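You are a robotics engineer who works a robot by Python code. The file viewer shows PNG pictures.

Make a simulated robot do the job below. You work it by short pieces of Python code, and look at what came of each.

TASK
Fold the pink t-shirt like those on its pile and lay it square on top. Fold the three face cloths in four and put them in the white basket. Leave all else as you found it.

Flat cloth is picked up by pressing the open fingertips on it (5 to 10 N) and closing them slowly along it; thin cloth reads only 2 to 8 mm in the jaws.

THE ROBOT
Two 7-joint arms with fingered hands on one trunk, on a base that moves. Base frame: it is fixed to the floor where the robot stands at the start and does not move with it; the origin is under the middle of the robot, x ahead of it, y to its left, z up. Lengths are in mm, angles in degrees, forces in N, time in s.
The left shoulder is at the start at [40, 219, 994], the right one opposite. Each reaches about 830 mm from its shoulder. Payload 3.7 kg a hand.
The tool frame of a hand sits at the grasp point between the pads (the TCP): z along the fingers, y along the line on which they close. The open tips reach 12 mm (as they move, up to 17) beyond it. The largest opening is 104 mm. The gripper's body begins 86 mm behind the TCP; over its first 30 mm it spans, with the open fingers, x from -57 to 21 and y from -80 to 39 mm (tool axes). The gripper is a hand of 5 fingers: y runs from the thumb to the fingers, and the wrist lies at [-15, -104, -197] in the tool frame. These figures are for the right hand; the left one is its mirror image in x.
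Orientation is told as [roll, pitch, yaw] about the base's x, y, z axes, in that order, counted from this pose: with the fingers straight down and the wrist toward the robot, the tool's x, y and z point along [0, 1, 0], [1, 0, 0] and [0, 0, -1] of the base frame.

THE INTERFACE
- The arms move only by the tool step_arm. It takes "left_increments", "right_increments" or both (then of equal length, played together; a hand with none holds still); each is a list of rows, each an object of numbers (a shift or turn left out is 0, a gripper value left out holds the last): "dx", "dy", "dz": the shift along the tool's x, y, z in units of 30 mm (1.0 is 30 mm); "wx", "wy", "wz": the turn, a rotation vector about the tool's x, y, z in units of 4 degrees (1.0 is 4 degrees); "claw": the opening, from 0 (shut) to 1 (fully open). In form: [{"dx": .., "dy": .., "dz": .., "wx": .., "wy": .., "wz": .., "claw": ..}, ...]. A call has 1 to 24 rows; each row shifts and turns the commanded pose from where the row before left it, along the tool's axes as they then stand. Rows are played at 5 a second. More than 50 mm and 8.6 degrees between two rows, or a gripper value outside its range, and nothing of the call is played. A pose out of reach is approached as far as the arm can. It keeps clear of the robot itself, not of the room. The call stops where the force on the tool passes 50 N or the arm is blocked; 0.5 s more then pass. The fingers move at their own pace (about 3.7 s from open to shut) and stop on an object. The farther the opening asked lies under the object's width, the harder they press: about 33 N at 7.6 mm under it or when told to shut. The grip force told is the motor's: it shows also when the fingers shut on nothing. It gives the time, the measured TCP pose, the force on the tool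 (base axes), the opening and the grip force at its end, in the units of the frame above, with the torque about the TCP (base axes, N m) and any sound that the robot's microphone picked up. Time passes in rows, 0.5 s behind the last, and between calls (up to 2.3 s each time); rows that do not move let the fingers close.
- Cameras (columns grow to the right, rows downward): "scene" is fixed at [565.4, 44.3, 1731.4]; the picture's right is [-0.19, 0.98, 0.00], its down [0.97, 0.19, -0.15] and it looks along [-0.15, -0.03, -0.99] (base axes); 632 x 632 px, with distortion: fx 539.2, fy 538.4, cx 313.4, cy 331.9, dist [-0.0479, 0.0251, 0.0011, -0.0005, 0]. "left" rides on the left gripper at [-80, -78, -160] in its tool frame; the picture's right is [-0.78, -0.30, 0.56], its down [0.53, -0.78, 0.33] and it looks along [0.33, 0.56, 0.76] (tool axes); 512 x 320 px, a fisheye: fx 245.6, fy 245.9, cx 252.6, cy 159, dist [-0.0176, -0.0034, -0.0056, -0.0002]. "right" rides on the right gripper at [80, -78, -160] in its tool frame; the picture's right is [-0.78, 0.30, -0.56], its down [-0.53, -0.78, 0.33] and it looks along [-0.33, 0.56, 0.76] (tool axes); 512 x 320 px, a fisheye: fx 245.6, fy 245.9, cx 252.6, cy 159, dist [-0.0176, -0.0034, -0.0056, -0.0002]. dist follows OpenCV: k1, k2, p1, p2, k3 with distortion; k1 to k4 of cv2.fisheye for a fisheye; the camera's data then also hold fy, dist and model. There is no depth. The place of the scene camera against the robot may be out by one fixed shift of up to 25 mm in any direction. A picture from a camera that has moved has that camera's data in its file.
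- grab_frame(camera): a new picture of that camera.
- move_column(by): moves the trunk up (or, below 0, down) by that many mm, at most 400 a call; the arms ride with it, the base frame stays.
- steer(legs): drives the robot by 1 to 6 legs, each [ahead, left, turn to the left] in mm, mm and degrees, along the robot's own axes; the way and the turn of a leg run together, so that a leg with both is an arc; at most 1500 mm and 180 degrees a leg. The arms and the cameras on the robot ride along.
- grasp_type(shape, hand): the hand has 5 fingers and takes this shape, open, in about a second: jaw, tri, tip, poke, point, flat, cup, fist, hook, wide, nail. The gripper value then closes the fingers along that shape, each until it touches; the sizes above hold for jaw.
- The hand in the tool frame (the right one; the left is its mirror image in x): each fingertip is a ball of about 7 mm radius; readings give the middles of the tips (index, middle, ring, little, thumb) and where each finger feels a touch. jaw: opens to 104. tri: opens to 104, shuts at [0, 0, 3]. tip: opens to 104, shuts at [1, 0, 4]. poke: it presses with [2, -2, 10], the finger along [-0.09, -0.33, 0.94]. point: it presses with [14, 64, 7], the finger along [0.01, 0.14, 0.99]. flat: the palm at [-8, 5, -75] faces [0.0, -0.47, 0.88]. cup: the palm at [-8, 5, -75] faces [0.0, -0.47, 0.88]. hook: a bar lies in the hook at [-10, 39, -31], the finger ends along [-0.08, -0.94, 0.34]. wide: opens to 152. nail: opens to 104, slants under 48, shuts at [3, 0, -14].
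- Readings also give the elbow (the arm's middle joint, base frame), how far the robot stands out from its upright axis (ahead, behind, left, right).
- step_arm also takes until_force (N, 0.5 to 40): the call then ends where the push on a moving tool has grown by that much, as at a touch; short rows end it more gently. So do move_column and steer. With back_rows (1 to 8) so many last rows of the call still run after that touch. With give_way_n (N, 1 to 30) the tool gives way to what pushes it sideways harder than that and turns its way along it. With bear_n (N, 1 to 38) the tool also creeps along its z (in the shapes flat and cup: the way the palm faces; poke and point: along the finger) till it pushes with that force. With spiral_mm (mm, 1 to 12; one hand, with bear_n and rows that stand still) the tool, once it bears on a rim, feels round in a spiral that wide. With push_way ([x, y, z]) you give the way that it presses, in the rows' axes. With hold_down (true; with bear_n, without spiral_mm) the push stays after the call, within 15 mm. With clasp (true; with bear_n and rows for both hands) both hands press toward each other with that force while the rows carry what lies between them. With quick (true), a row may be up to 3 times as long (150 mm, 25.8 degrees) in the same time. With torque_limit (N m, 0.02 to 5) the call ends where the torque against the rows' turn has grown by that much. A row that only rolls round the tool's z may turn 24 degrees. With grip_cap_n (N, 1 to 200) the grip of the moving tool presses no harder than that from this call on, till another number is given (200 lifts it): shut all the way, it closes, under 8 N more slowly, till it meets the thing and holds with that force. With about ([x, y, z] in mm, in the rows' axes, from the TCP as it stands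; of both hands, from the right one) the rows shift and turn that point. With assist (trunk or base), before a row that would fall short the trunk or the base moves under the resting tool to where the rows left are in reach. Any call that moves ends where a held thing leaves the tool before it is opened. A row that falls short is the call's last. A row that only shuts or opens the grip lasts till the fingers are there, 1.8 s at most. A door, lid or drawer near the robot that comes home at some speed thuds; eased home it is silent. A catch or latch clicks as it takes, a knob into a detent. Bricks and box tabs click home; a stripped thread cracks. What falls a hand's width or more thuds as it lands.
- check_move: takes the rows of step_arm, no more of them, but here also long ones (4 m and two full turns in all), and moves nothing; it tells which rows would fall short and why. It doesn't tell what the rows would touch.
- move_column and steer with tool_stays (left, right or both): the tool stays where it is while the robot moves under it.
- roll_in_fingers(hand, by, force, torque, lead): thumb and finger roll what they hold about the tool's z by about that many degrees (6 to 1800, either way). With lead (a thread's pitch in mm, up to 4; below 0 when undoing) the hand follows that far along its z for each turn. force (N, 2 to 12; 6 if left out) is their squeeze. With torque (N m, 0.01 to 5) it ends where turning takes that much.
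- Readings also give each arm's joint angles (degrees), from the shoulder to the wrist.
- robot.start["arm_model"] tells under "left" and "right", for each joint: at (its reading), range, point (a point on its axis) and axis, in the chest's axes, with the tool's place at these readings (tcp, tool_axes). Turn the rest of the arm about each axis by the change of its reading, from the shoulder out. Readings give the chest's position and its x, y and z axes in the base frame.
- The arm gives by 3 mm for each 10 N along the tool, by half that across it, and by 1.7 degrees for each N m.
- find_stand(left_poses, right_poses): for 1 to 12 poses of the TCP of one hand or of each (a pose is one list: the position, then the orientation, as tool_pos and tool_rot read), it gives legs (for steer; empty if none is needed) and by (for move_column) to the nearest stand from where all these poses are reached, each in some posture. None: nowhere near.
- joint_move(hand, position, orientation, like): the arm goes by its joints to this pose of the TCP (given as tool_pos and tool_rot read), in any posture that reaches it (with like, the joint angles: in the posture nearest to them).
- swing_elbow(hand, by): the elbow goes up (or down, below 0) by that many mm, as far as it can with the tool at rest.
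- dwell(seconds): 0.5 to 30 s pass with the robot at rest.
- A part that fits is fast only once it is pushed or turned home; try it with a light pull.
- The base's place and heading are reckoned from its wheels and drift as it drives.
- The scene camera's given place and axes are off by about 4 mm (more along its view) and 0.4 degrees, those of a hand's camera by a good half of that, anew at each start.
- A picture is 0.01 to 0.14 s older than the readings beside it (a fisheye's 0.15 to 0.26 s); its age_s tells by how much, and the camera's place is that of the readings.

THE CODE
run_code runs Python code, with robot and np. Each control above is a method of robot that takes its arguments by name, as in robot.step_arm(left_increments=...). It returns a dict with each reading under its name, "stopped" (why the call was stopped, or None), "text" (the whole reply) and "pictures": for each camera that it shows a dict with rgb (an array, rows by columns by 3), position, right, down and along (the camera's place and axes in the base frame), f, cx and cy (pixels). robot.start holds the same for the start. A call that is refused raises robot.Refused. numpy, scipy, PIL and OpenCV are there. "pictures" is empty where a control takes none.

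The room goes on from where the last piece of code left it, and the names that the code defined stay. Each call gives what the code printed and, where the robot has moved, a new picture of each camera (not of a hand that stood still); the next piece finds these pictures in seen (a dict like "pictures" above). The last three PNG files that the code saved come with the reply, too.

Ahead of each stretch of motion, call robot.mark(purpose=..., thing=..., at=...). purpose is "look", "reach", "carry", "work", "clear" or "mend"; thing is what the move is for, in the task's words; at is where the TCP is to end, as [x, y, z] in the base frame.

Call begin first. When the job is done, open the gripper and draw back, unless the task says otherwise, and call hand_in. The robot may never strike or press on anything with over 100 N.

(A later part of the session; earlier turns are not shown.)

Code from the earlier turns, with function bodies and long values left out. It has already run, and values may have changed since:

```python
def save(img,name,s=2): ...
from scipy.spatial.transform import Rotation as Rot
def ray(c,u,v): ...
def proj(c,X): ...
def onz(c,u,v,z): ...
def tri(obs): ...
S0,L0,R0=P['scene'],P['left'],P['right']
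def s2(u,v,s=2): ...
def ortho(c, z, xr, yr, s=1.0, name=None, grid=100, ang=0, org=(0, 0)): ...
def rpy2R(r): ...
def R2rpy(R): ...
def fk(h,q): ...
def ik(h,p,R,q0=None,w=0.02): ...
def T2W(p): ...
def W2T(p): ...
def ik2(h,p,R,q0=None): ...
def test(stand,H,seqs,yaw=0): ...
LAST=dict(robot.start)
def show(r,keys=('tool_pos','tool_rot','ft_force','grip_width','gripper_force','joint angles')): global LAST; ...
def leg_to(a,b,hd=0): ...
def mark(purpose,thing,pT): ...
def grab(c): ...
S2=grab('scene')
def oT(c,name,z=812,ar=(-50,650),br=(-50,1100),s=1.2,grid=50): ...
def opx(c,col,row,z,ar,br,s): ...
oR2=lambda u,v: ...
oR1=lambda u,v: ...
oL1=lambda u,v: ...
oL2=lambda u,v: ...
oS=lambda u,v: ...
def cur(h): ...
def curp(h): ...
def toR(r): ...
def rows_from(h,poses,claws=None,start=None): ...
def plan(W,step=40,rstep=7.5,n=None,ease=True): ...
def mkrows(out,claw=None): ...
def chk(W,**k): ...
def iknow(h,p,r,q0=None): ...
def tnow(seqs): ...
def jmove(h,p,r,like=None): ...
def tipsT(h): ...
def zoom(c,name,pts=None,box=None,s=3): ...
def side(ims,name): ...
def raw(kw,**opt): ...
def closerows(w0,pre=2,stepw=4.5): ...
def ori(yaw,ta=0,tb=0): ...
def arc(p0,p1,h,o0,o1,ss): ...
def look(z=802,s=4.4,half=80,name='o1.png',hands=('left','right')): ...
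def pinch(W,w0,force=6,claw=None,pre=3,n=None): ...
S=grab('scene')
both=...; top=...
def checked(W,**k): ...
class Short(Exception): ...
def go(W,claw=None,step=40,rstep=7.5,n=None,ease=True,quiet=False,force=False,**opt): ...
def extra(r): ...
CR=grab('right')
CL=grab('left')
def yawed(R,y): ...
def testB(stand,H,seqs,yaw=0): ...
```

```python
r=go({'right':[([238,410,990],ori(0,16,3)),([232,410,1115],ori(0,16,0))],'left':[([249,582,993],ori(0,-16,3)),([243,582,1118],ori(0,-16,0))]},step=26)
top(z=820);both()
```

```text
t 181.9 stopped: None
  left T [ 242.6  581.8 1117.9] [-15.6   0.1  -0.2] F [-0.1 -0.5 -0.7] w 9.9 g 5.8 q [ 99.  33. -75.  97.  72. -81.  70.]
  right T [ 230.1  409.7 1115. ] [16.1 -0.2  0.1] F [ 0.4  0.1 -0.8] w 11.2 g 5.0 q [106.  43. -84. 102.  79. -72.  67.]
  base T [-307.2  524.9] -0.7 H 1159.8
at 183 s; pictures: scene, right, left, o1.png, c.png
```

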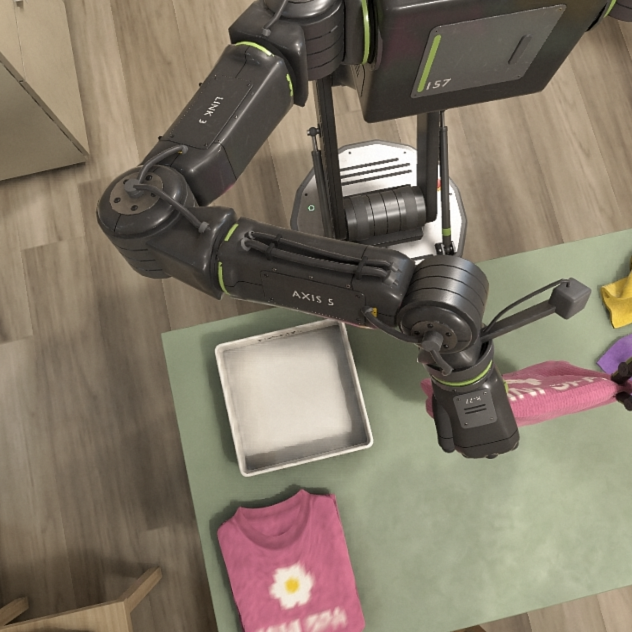

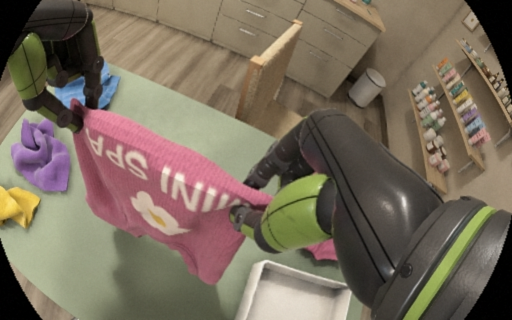

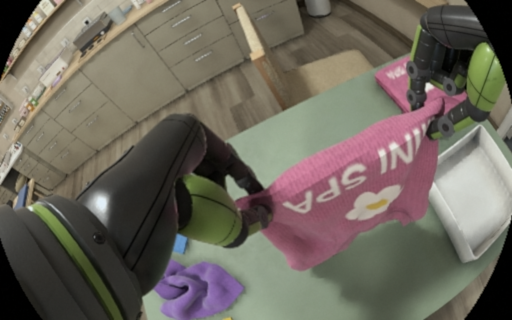

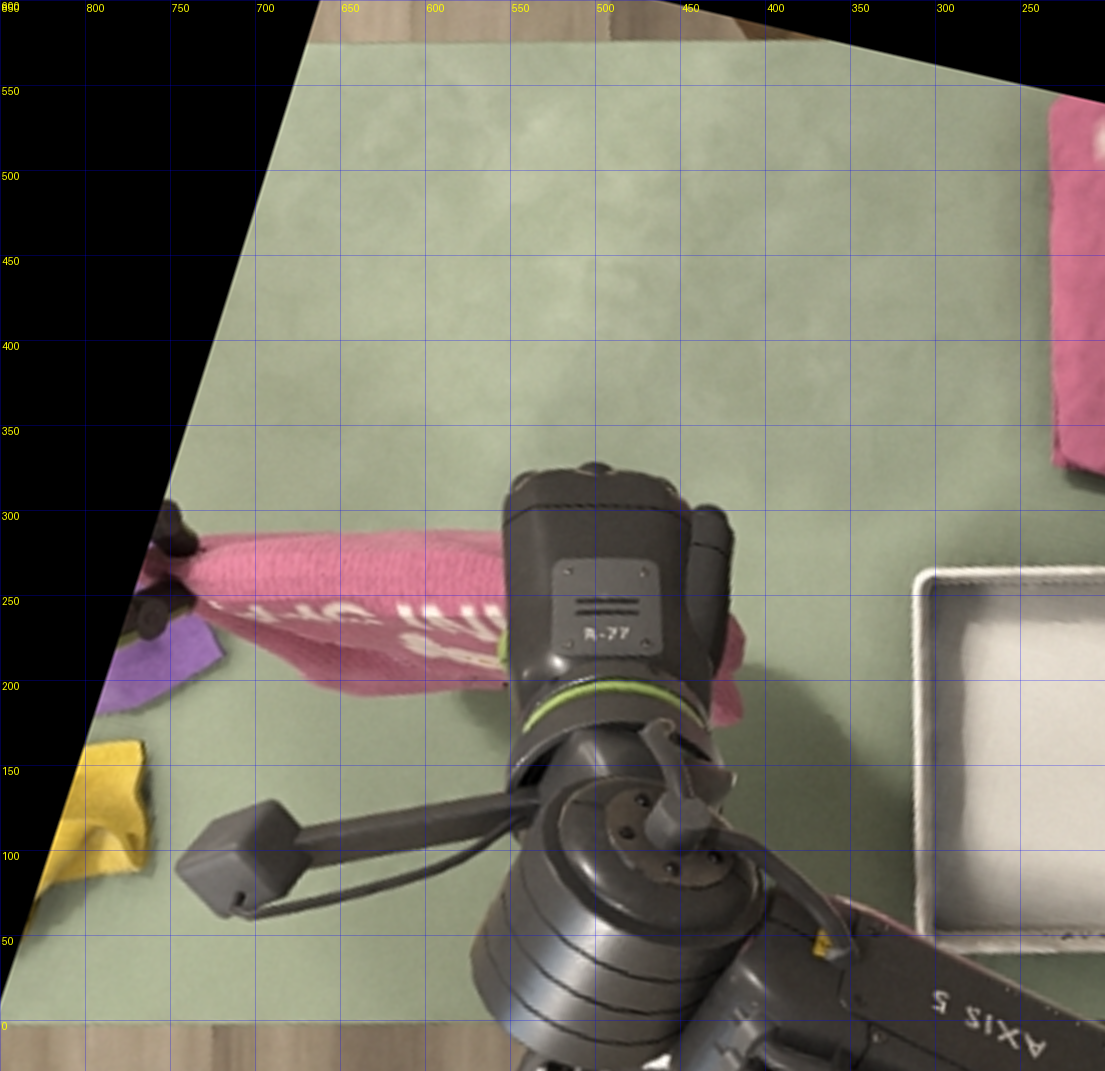

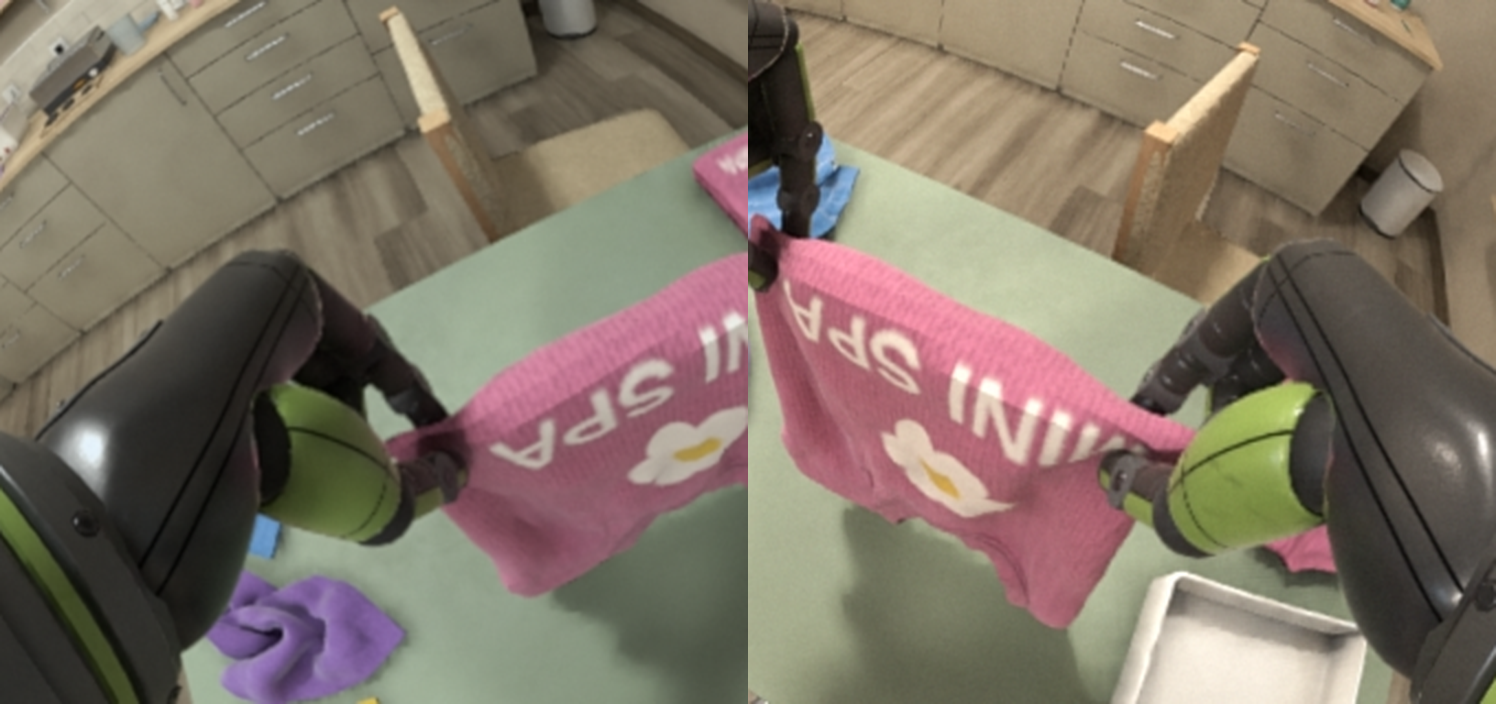

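```python
lg=leg_to(-214,226,-4); print(lg)
r=robot.steer(legs=[lg]); show(r); extra(r)
top(z=830,ar=(100,600),br=(-50,450),s=2.1);both()
```

```text
[105.43575605849466, -294.82800748375655, -3.3000000000000007]
t 185.7 stopped: None
  left T [ 332.5  251.4 1118.9] [-15.8   0.   -3.5] F [ 0.2 -0.3 -0.5] w 9.9 g 5.1 q [100.  33. -76.  97.  72. -80.  70.]
  right T [ 310.5   80.4 1116.4] [15.9 -0.3 -3.1] F [ 0.   0.5 -0.9] w 11.2 g 5.2 q [106.  42. -84. 102.  79. -73.  67.]
  base T [-218.1  225.4] -4.0 H 1159.1
at 187 s; pictures: scene, right, left, o1.png, c.png
```

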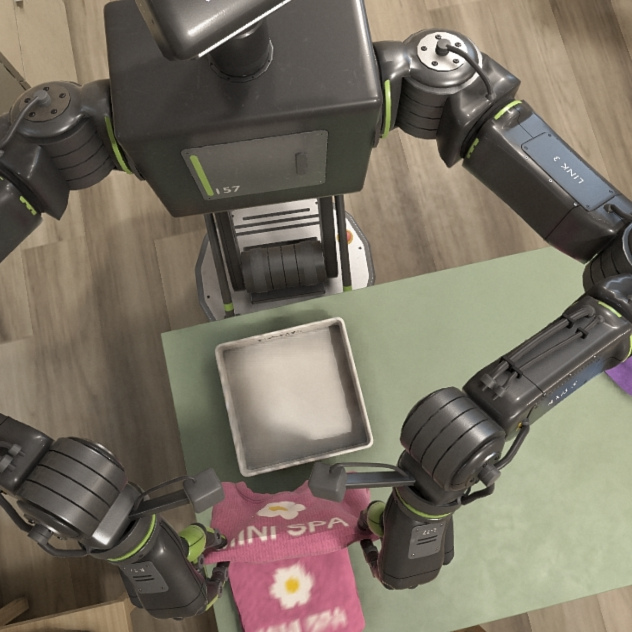

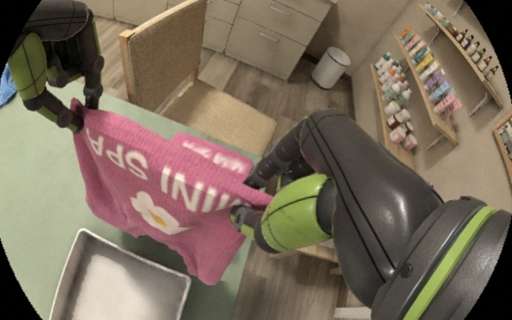

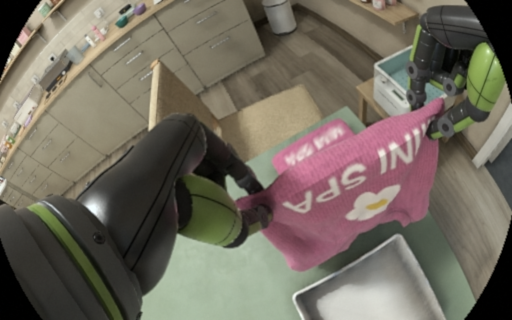

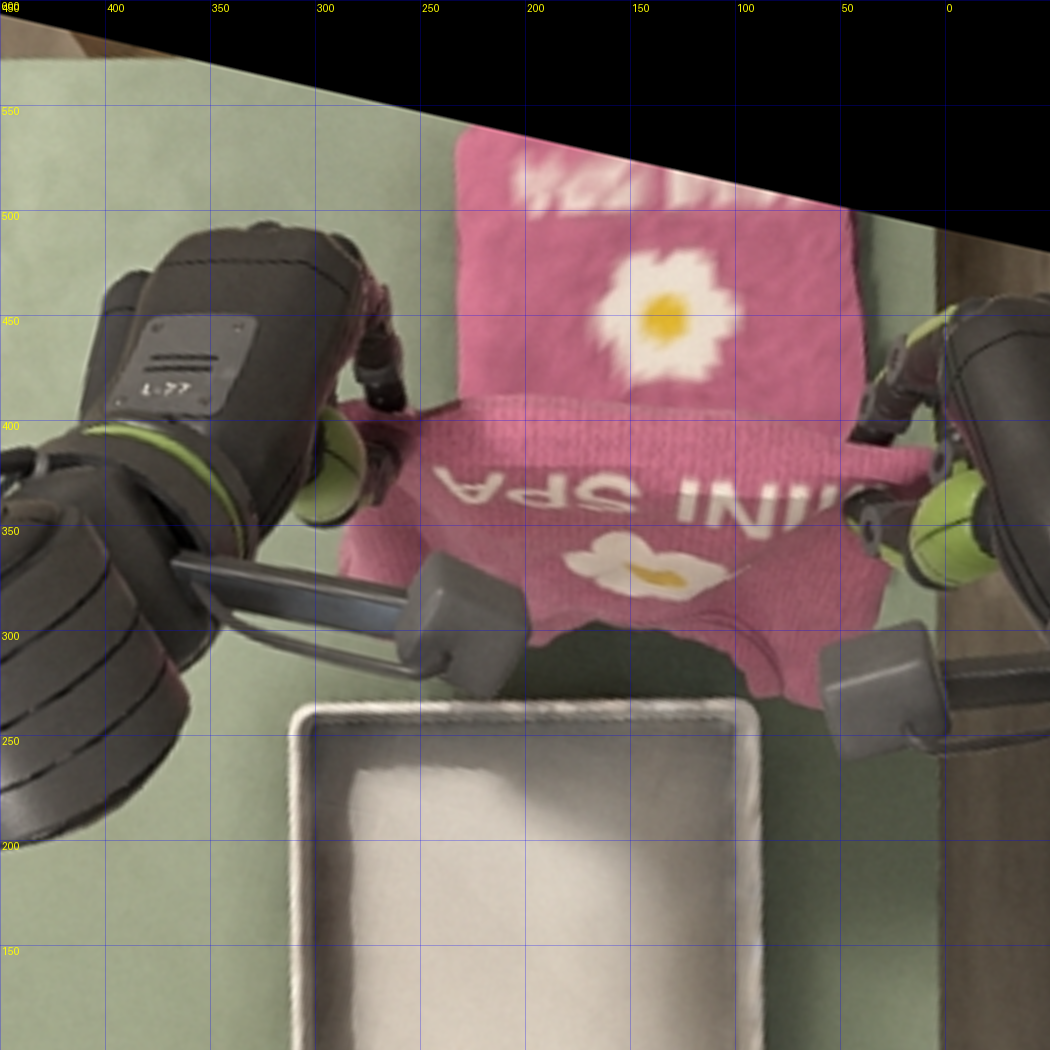

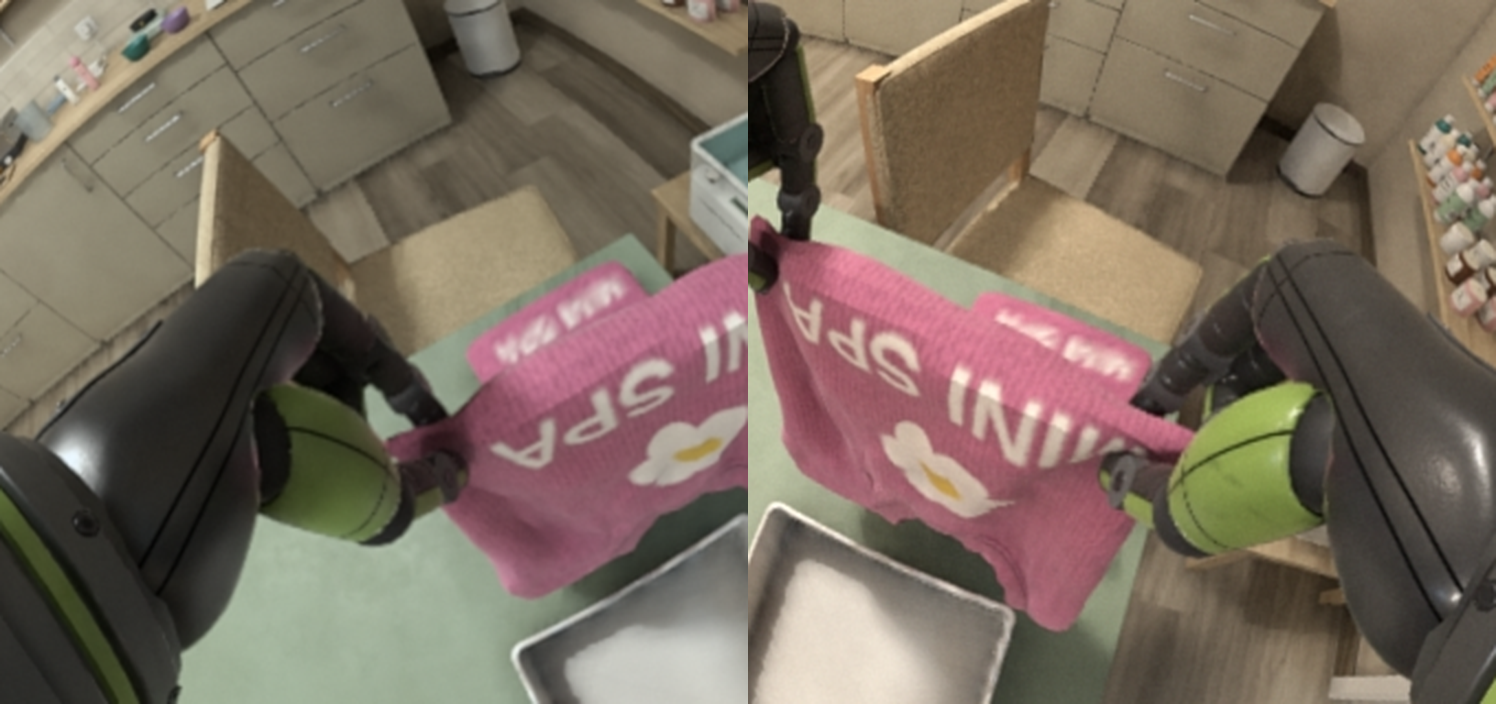

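```python
side([zoom(CL,None,None,(230,80,480,290),3),zoom(CR,None,None,(50,90,300,300),3)],'c.png')
oT(S,'o1.png',z=1112,ar=(200,420),br=(0,330),s=3.5,grid=20)
side([oT(CL,None,z=828,ar=(200,620),br=(-20,340),s=2),oT(CR,None,z=828,ar=(200,620),br=(-20,340),s=2)],'o2.png')
print(tipsT('left')[[0,4]].round(0),tipsT('right')[[0,4]].round(0))
for a,b in [((422,218),(214,285)),((300,270),(90,207))]:
    X,e=tri([(CL,*a),(CR,*b)]); print(W2T(X).round(0),e)
```

```text
[[ 343.  249. 1116.]
 [ 322.  250. 1116.]] [[ 321.   81. 1114.]
 [ 301.   81. 1114.]]
[259.  44. 882.] [5.8, 5.8]
[286. 260. 946.] [3.6, 3.6]
at 187 s; pictures: c.png, o1.png, o2.png
```

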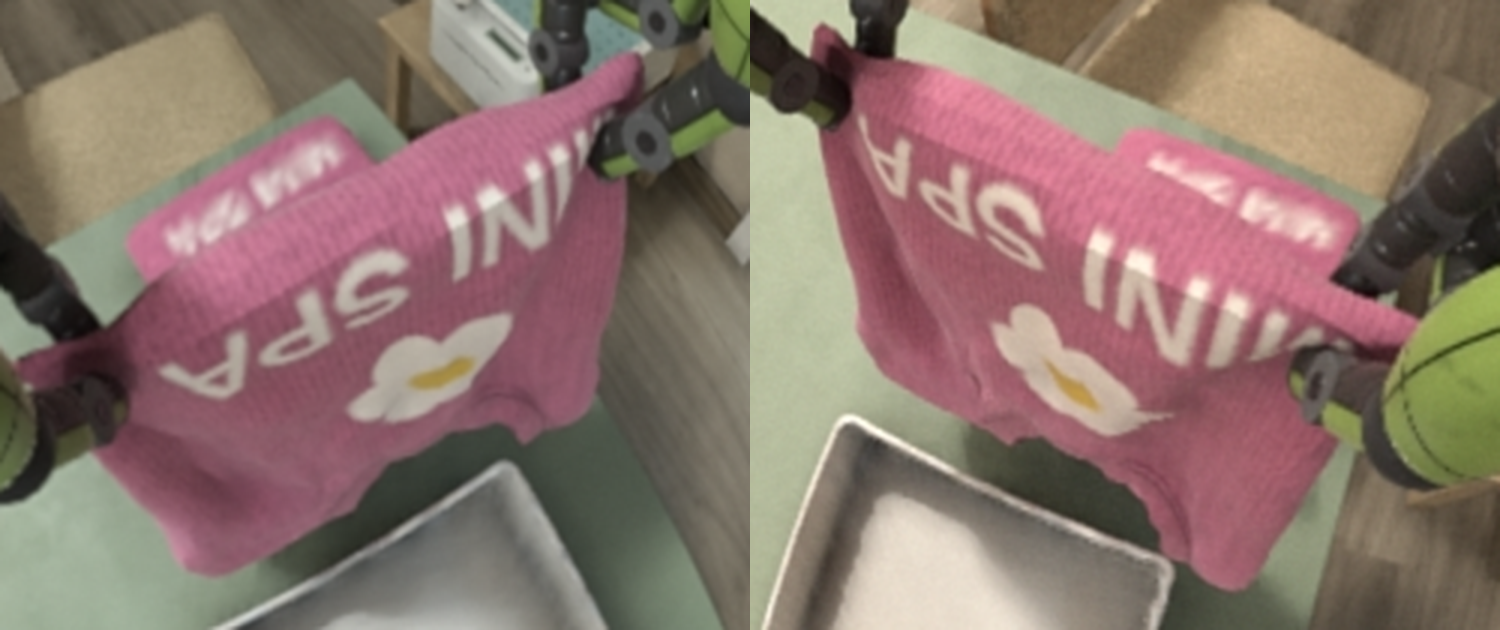

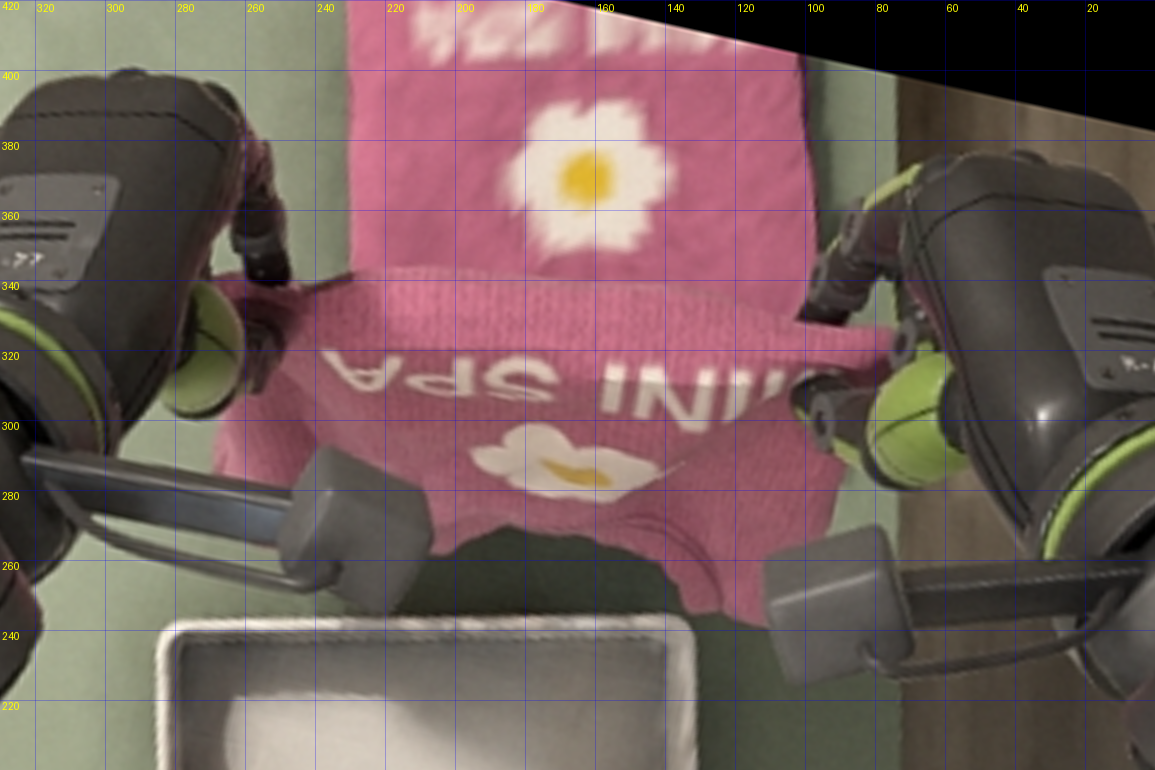

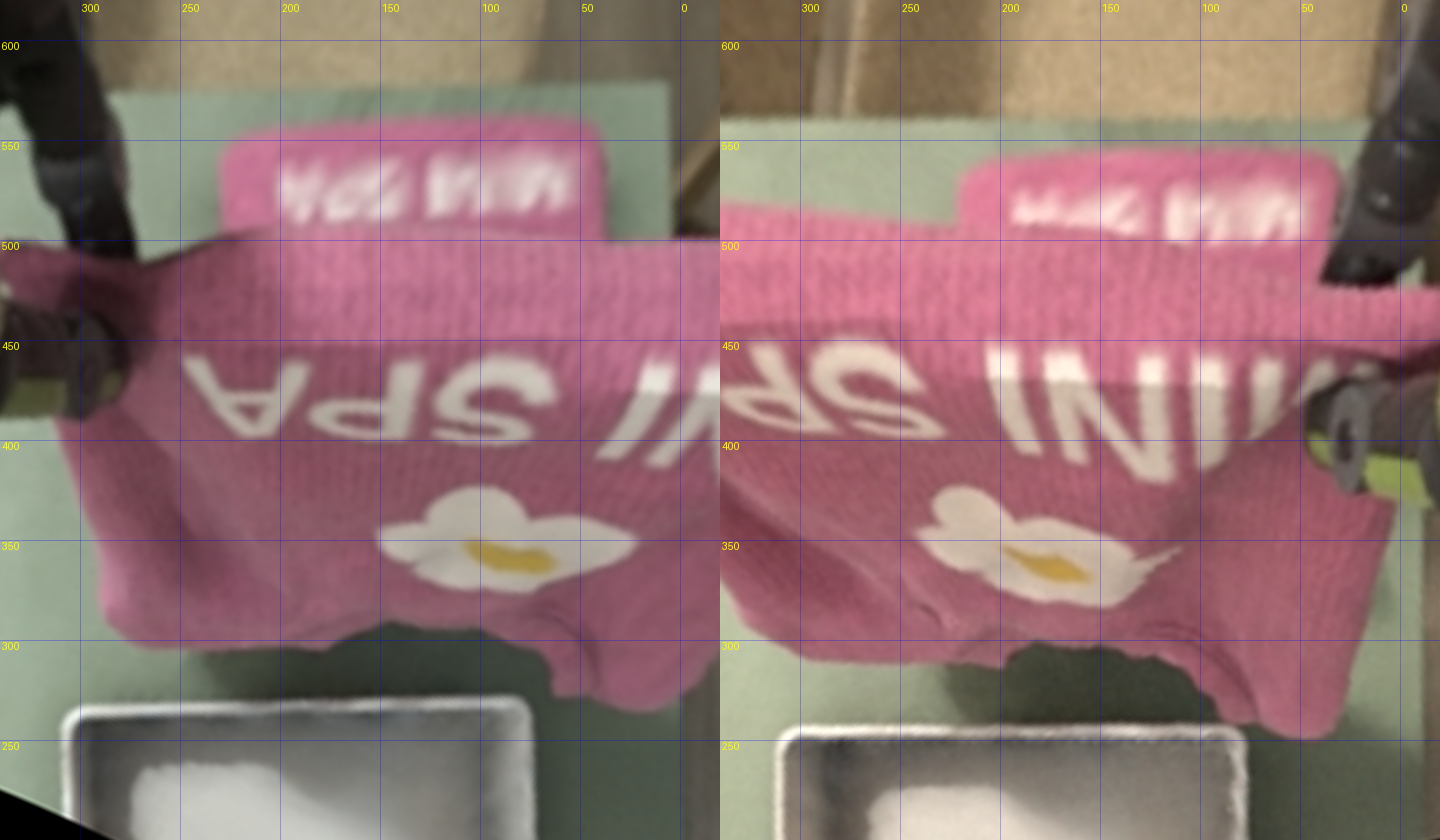

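```python
r=go({'right':[([332,47,1114],ori(0,16,0))],'left':[([342,216,1117],ori(0,-16,0))]},step=14,quiet=True)
r=robot.move_column(by=-48); show(r)
r=go({'right':[([380,47,1020],ori(0,16,-3)),([440,47,958],ori(0,16,-7))],'left':[([390,215,1023],ori(0,-16,-3)),([450,215,961],ori(0,-16,-7))]},step=20)
top(z=835,ar=(200,600),br=(-50,350),s=2.5);both()
```

```text
t 190.5 stopped: None
  left T [ 343.1  213.7 1068.1] [-15.6   0.1  -0.2] F [ 0.1 -0.1 -0.4] w 9.9 g 5.2 q [100.  27. -78.  92.  70. -81.  76.]
  right T [ 333.4   45.4 1065.2] [16.1  0.  -0.2] F [ 0.2 -0.4 -0.9] w 11.2 g 6.0 q [104.  44. -84.  95.  83. -70.  55.]
  base T [-218.  225.] -4.0 H 1111.1
t 192.8 stopped: None
  left T [450.5 215.4 961. ] [-16.4  -6.7   2.1] F [-0.  -0.1 -0.3] w 10.1 g 5.7 q [ 89.  22. -84.  76.  54. -62.  72.]
  right T [439.6  47.1 957.5] [15.9 -6.7 -1.8] F [-0.2 -0.2 -0.3] w 11.2 g 5.2 q [ 91.  35. -88.  77.  70. -51.  51.]
  base T [-218.  225.] -4.0 H 1109.8
at 194 s; pictures: scene, right, left, o1.png, c.png
```

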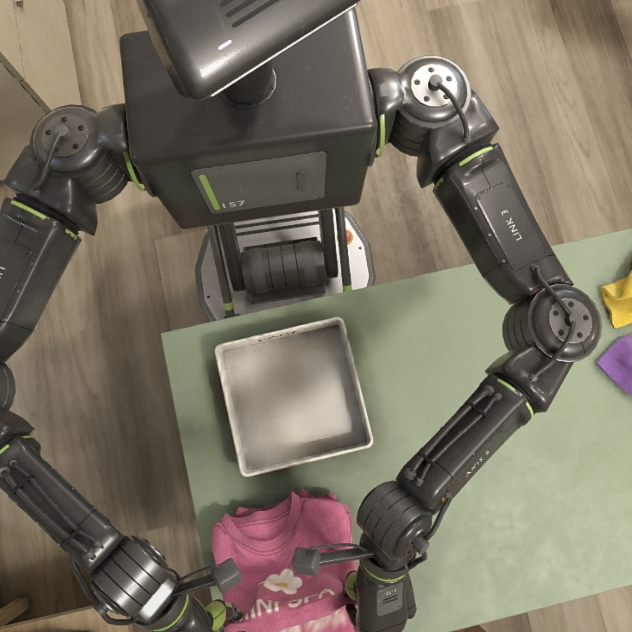

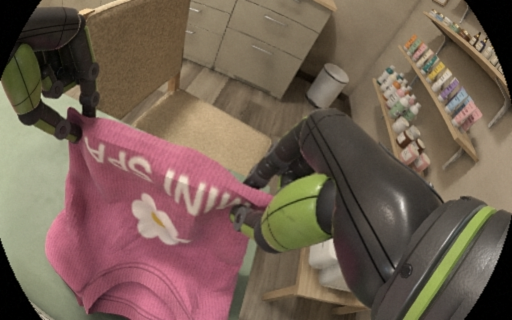

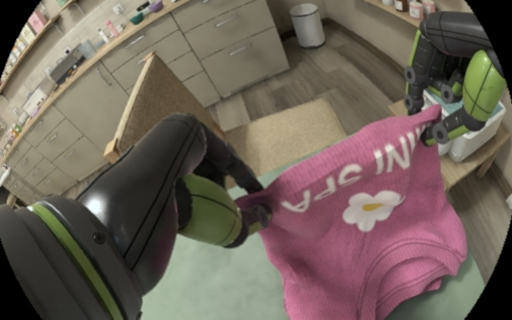

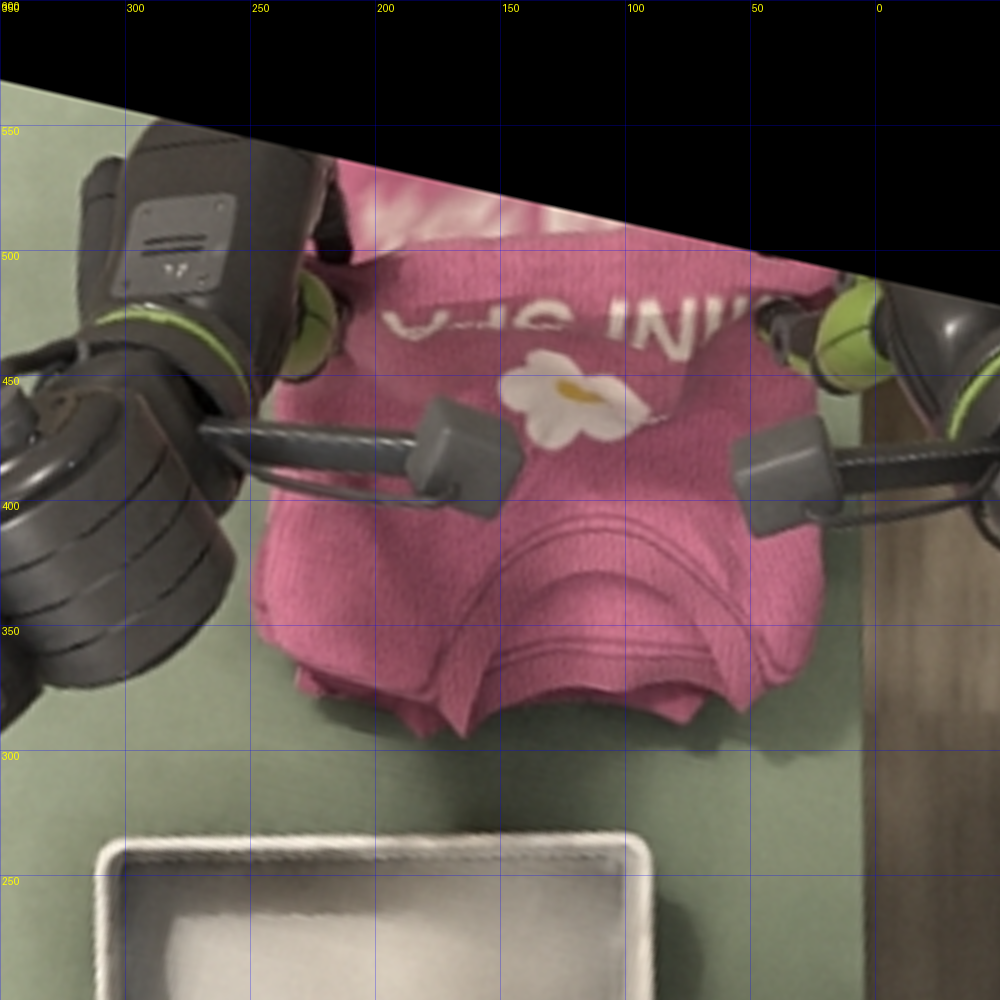

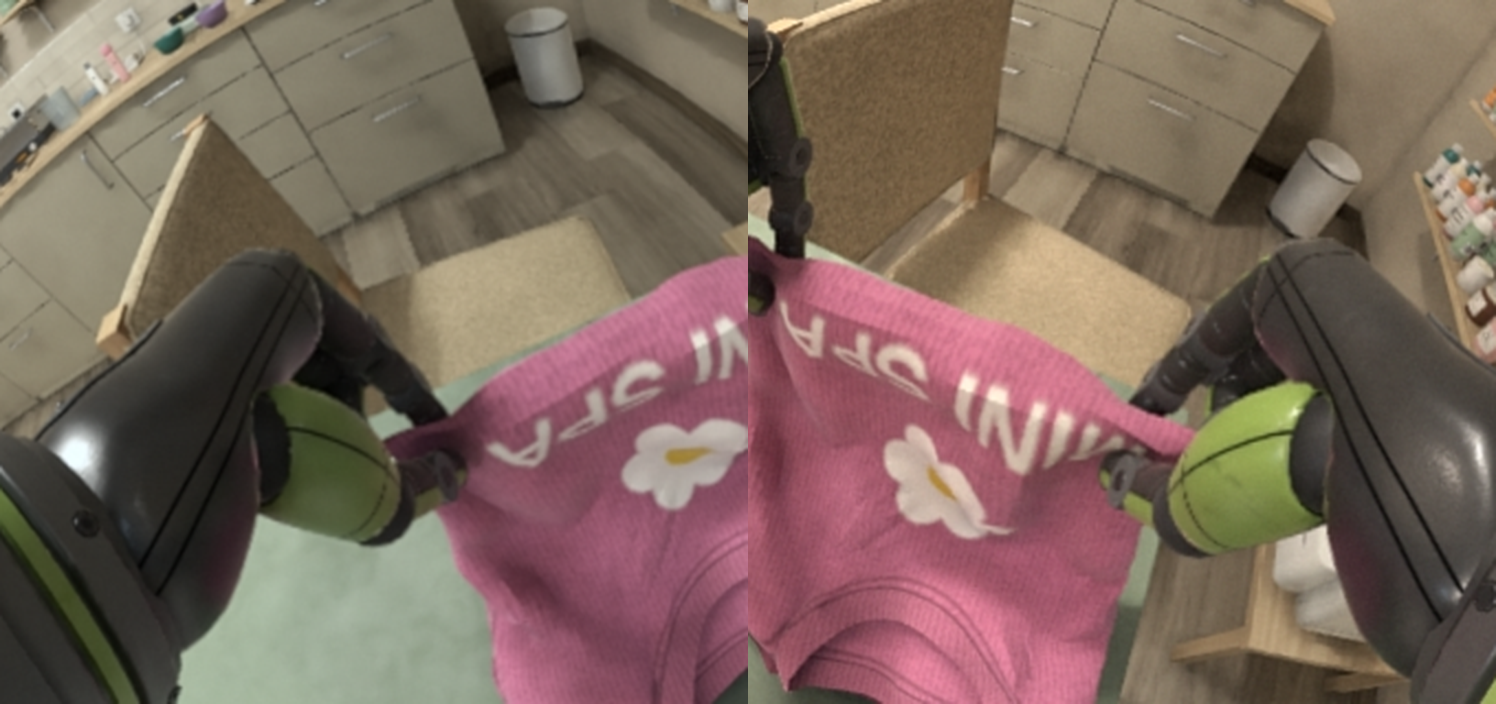

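```python
X,e=tri([(CL,108,152),(CR,82,13)]); print(W2T(X).round(0),e)
side([zoom(CL,None,None,(80,110,170,190),6),zoom(CR,None,None,(40,0,140,80),6)],'c.png')
```

```text
[803. 584. 850.] [2.3, 2.3]
at 194 s; pictures: c.png
```

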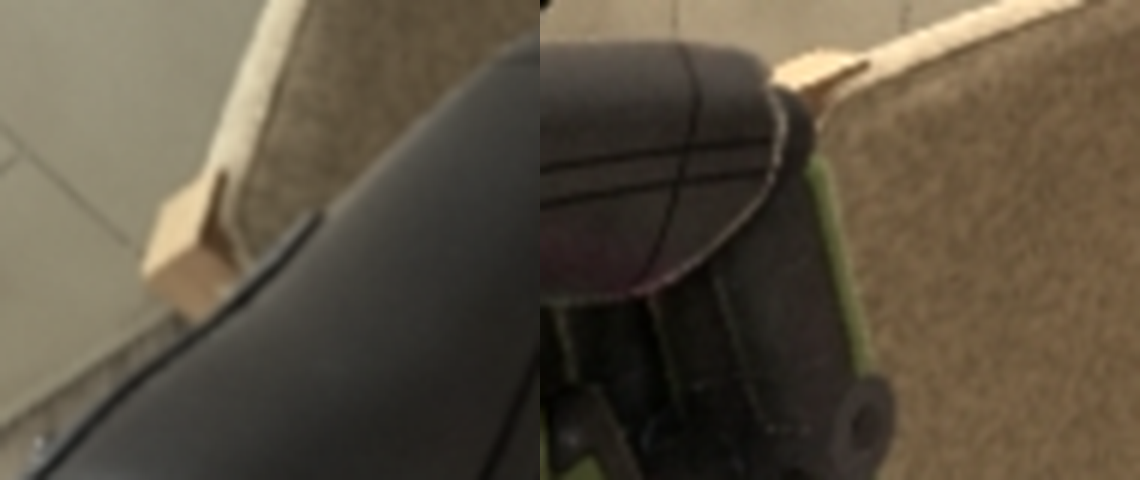

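```python
r=go({'right':[([490,49,902],ori(0,16,-10)),([526,50,856],ori(0,16,-11))],'left':[([500,217,905],ori(0,-16,-10)),([536,218,859],ori(0,-16,-11))]},step=18)
top(z=845,ar=(200,600),br=(-50,350),s=2.5);both()
side([oT(CL,None,z=840,ar=(280,620),br=(-20,320),s=2.1),oT(CR,None,z=840,ar=(280,620),br=(-20,320),s=2.1)],'o2.png')
```

```text
t 197.0 stopped: None
  left T [536.7 218.  859.4] [-16.5 -10.5   3.1] F [-0.2 -0.2  0.1] w 10.1 g 5.2 q [ 80.   9. -86.  43.  52. -40.  60.]
  right T [527.1  50.6 856.4] [ 16.6 -10.6  -3. ] F [-0.6 -0.4  0. ] w 11.3 g 5.4 q [ 79.  18. -85.  42.  73. -34.  33.]
  base T [-218.  225.] -4.0 H 1111.2
at 198 s; pictures: scene, right, left, o1.png, c.png, o2.png
```

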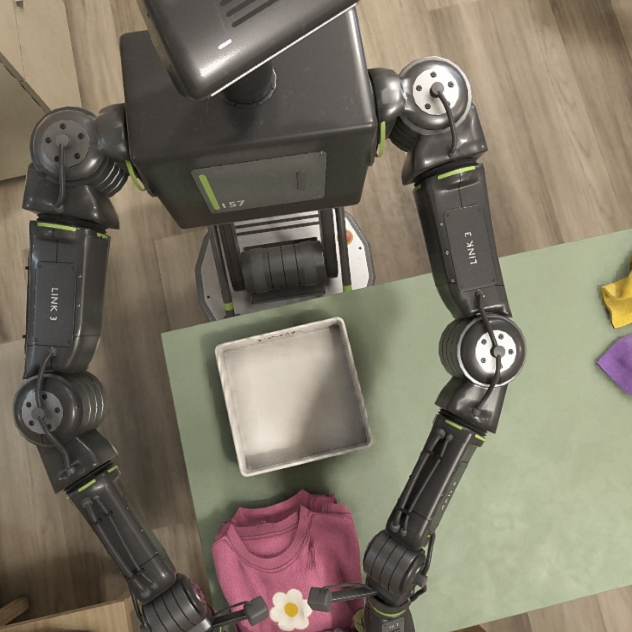

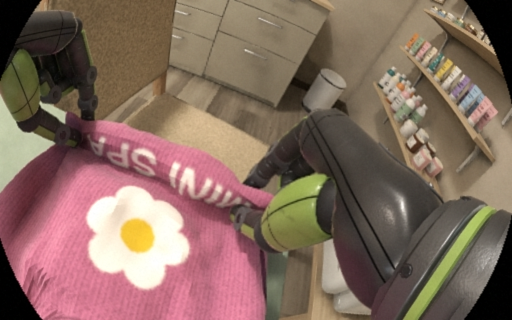

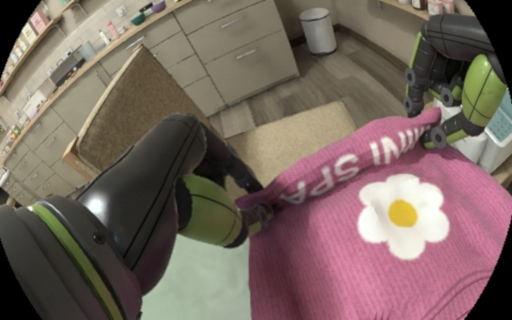

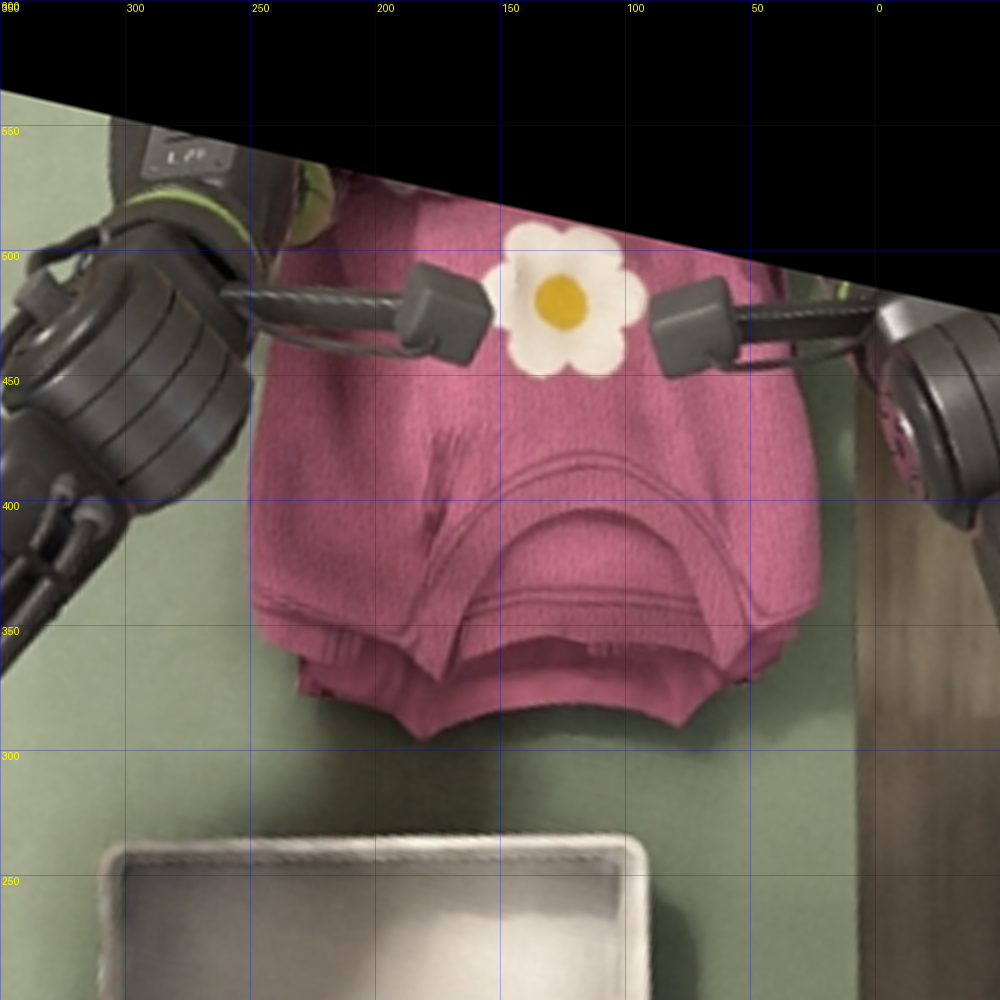

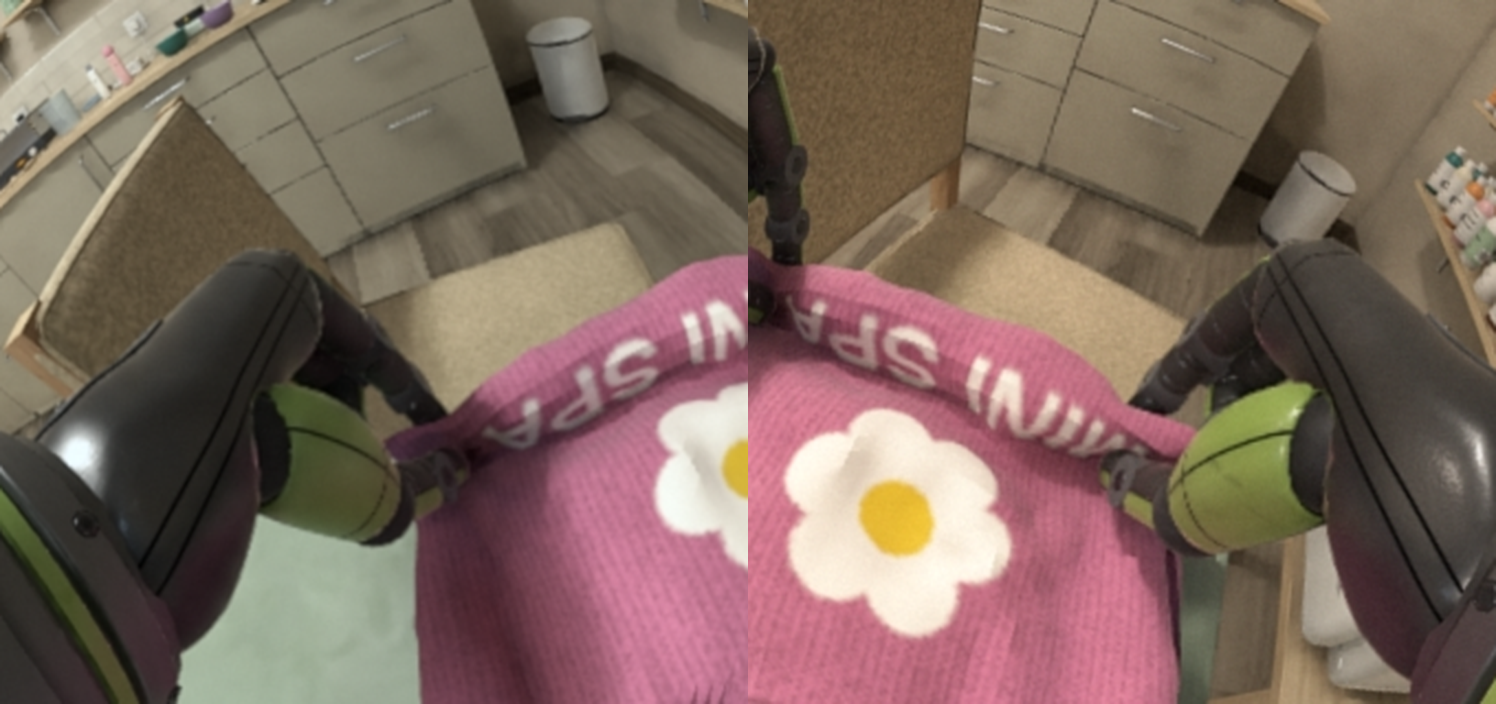

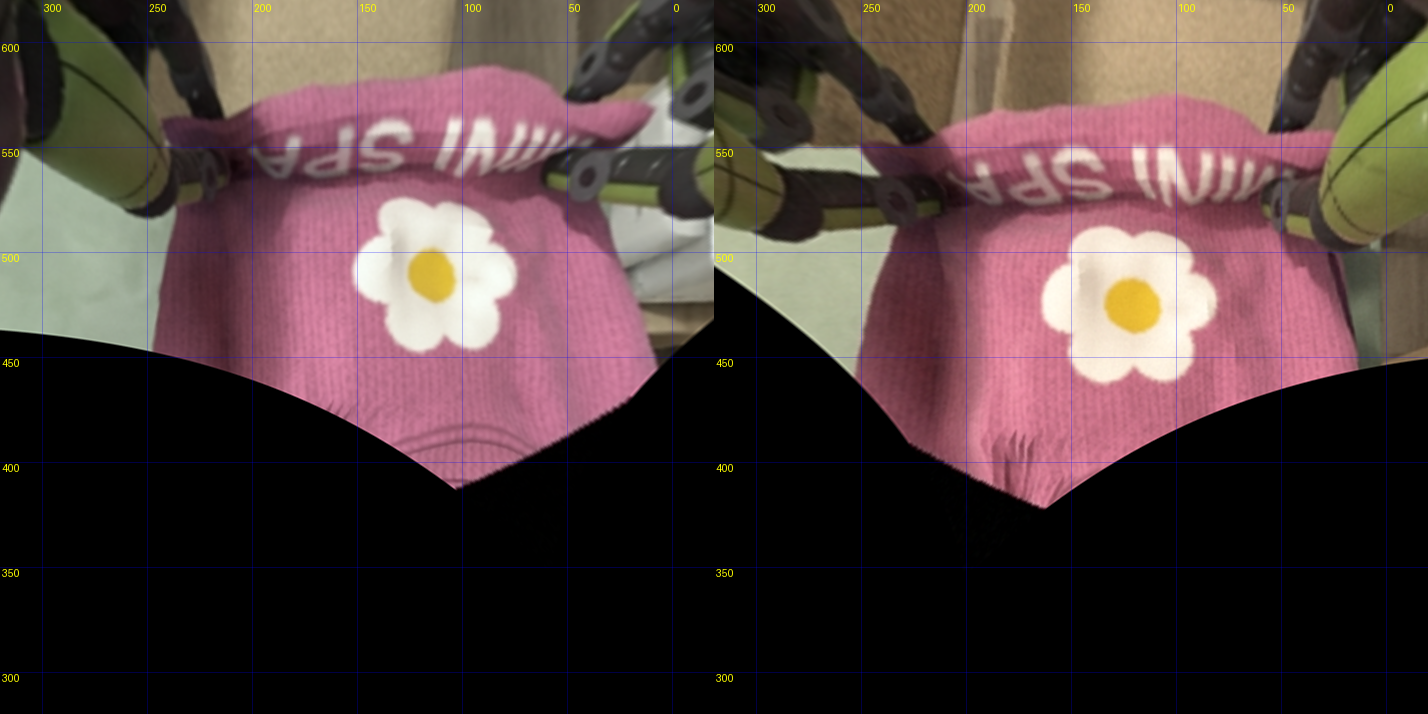

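```python
mark('mend','pink t-shirt (lay it 22 mm nearer, square on the pile)',[504,50,852])
r=go({'right':[([440,50,950],ori(0,16,-7)),([350,50,1045],ori(0,16,-2)),([328,50,1064],ori(0,16,0))],
      'left':[([450,217,953],ori(0,-16,-7)),([360,217,1048],ori(0,-16,-2)),([338,217,1067],ori(0,-16,0))]},step=28)
r=go({'right':[([376,50,1017],ori(0,16,-3)),([432,50,952],ori(0,16,-5)),([478,50,893],ori(0,16,-6)),([503,50,856],ori(0,16,-6))],
      'left':[([386,217,1020],ori(0,-16,-3)),([442,217,955],ori(0,-16,-5)),([488,217,896],ori(0,-16,-6)),([513,217,859],ori(0,-16,-6))]},step=22)
top(z=845,ar=(200,600),br=(-50,350),s=2.5);both()
```

```text
t 200.4 stopped: None
  left T [ 336.3  216.1 1066.2] [-15.7   0.    0.2] F [ 0.3 -0.1  0. ] w 9.8 g 5.2 q [100.  27. -77.  95.  69. -82.  77.]
  right T [ 326.    49.5 1064.3] [15.7 -0.2 -0.2] F [ 0.1 -0.2 -0.8] w 8.6 g 5.1 q [104.  45. -83.  97.  81. -71.  57.]
  base T [-218.  225.] -4.0 H 1110.6
t 203.9 stopped: None
  left T [514.2 216.4 860.3] [-16.1  -5.9   1.3] F [0.1 0.5 0.5] w 9.9 g 5.5 q [ 80.  11. -84.  48.  57. -46.  57.]
  right T [503.5  51.3 854.8] [16.3 -5.6 -1.4] F [-0.2 -0.5  0.2] w 7.7 g 5.2 q [ 81.  20. -88.  47.  78. -39.  33.]
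  base T [-218.  225.] -4.0 H 1110.7
at 204 s; pictures: scene, right, left, o1.png, c.png
```

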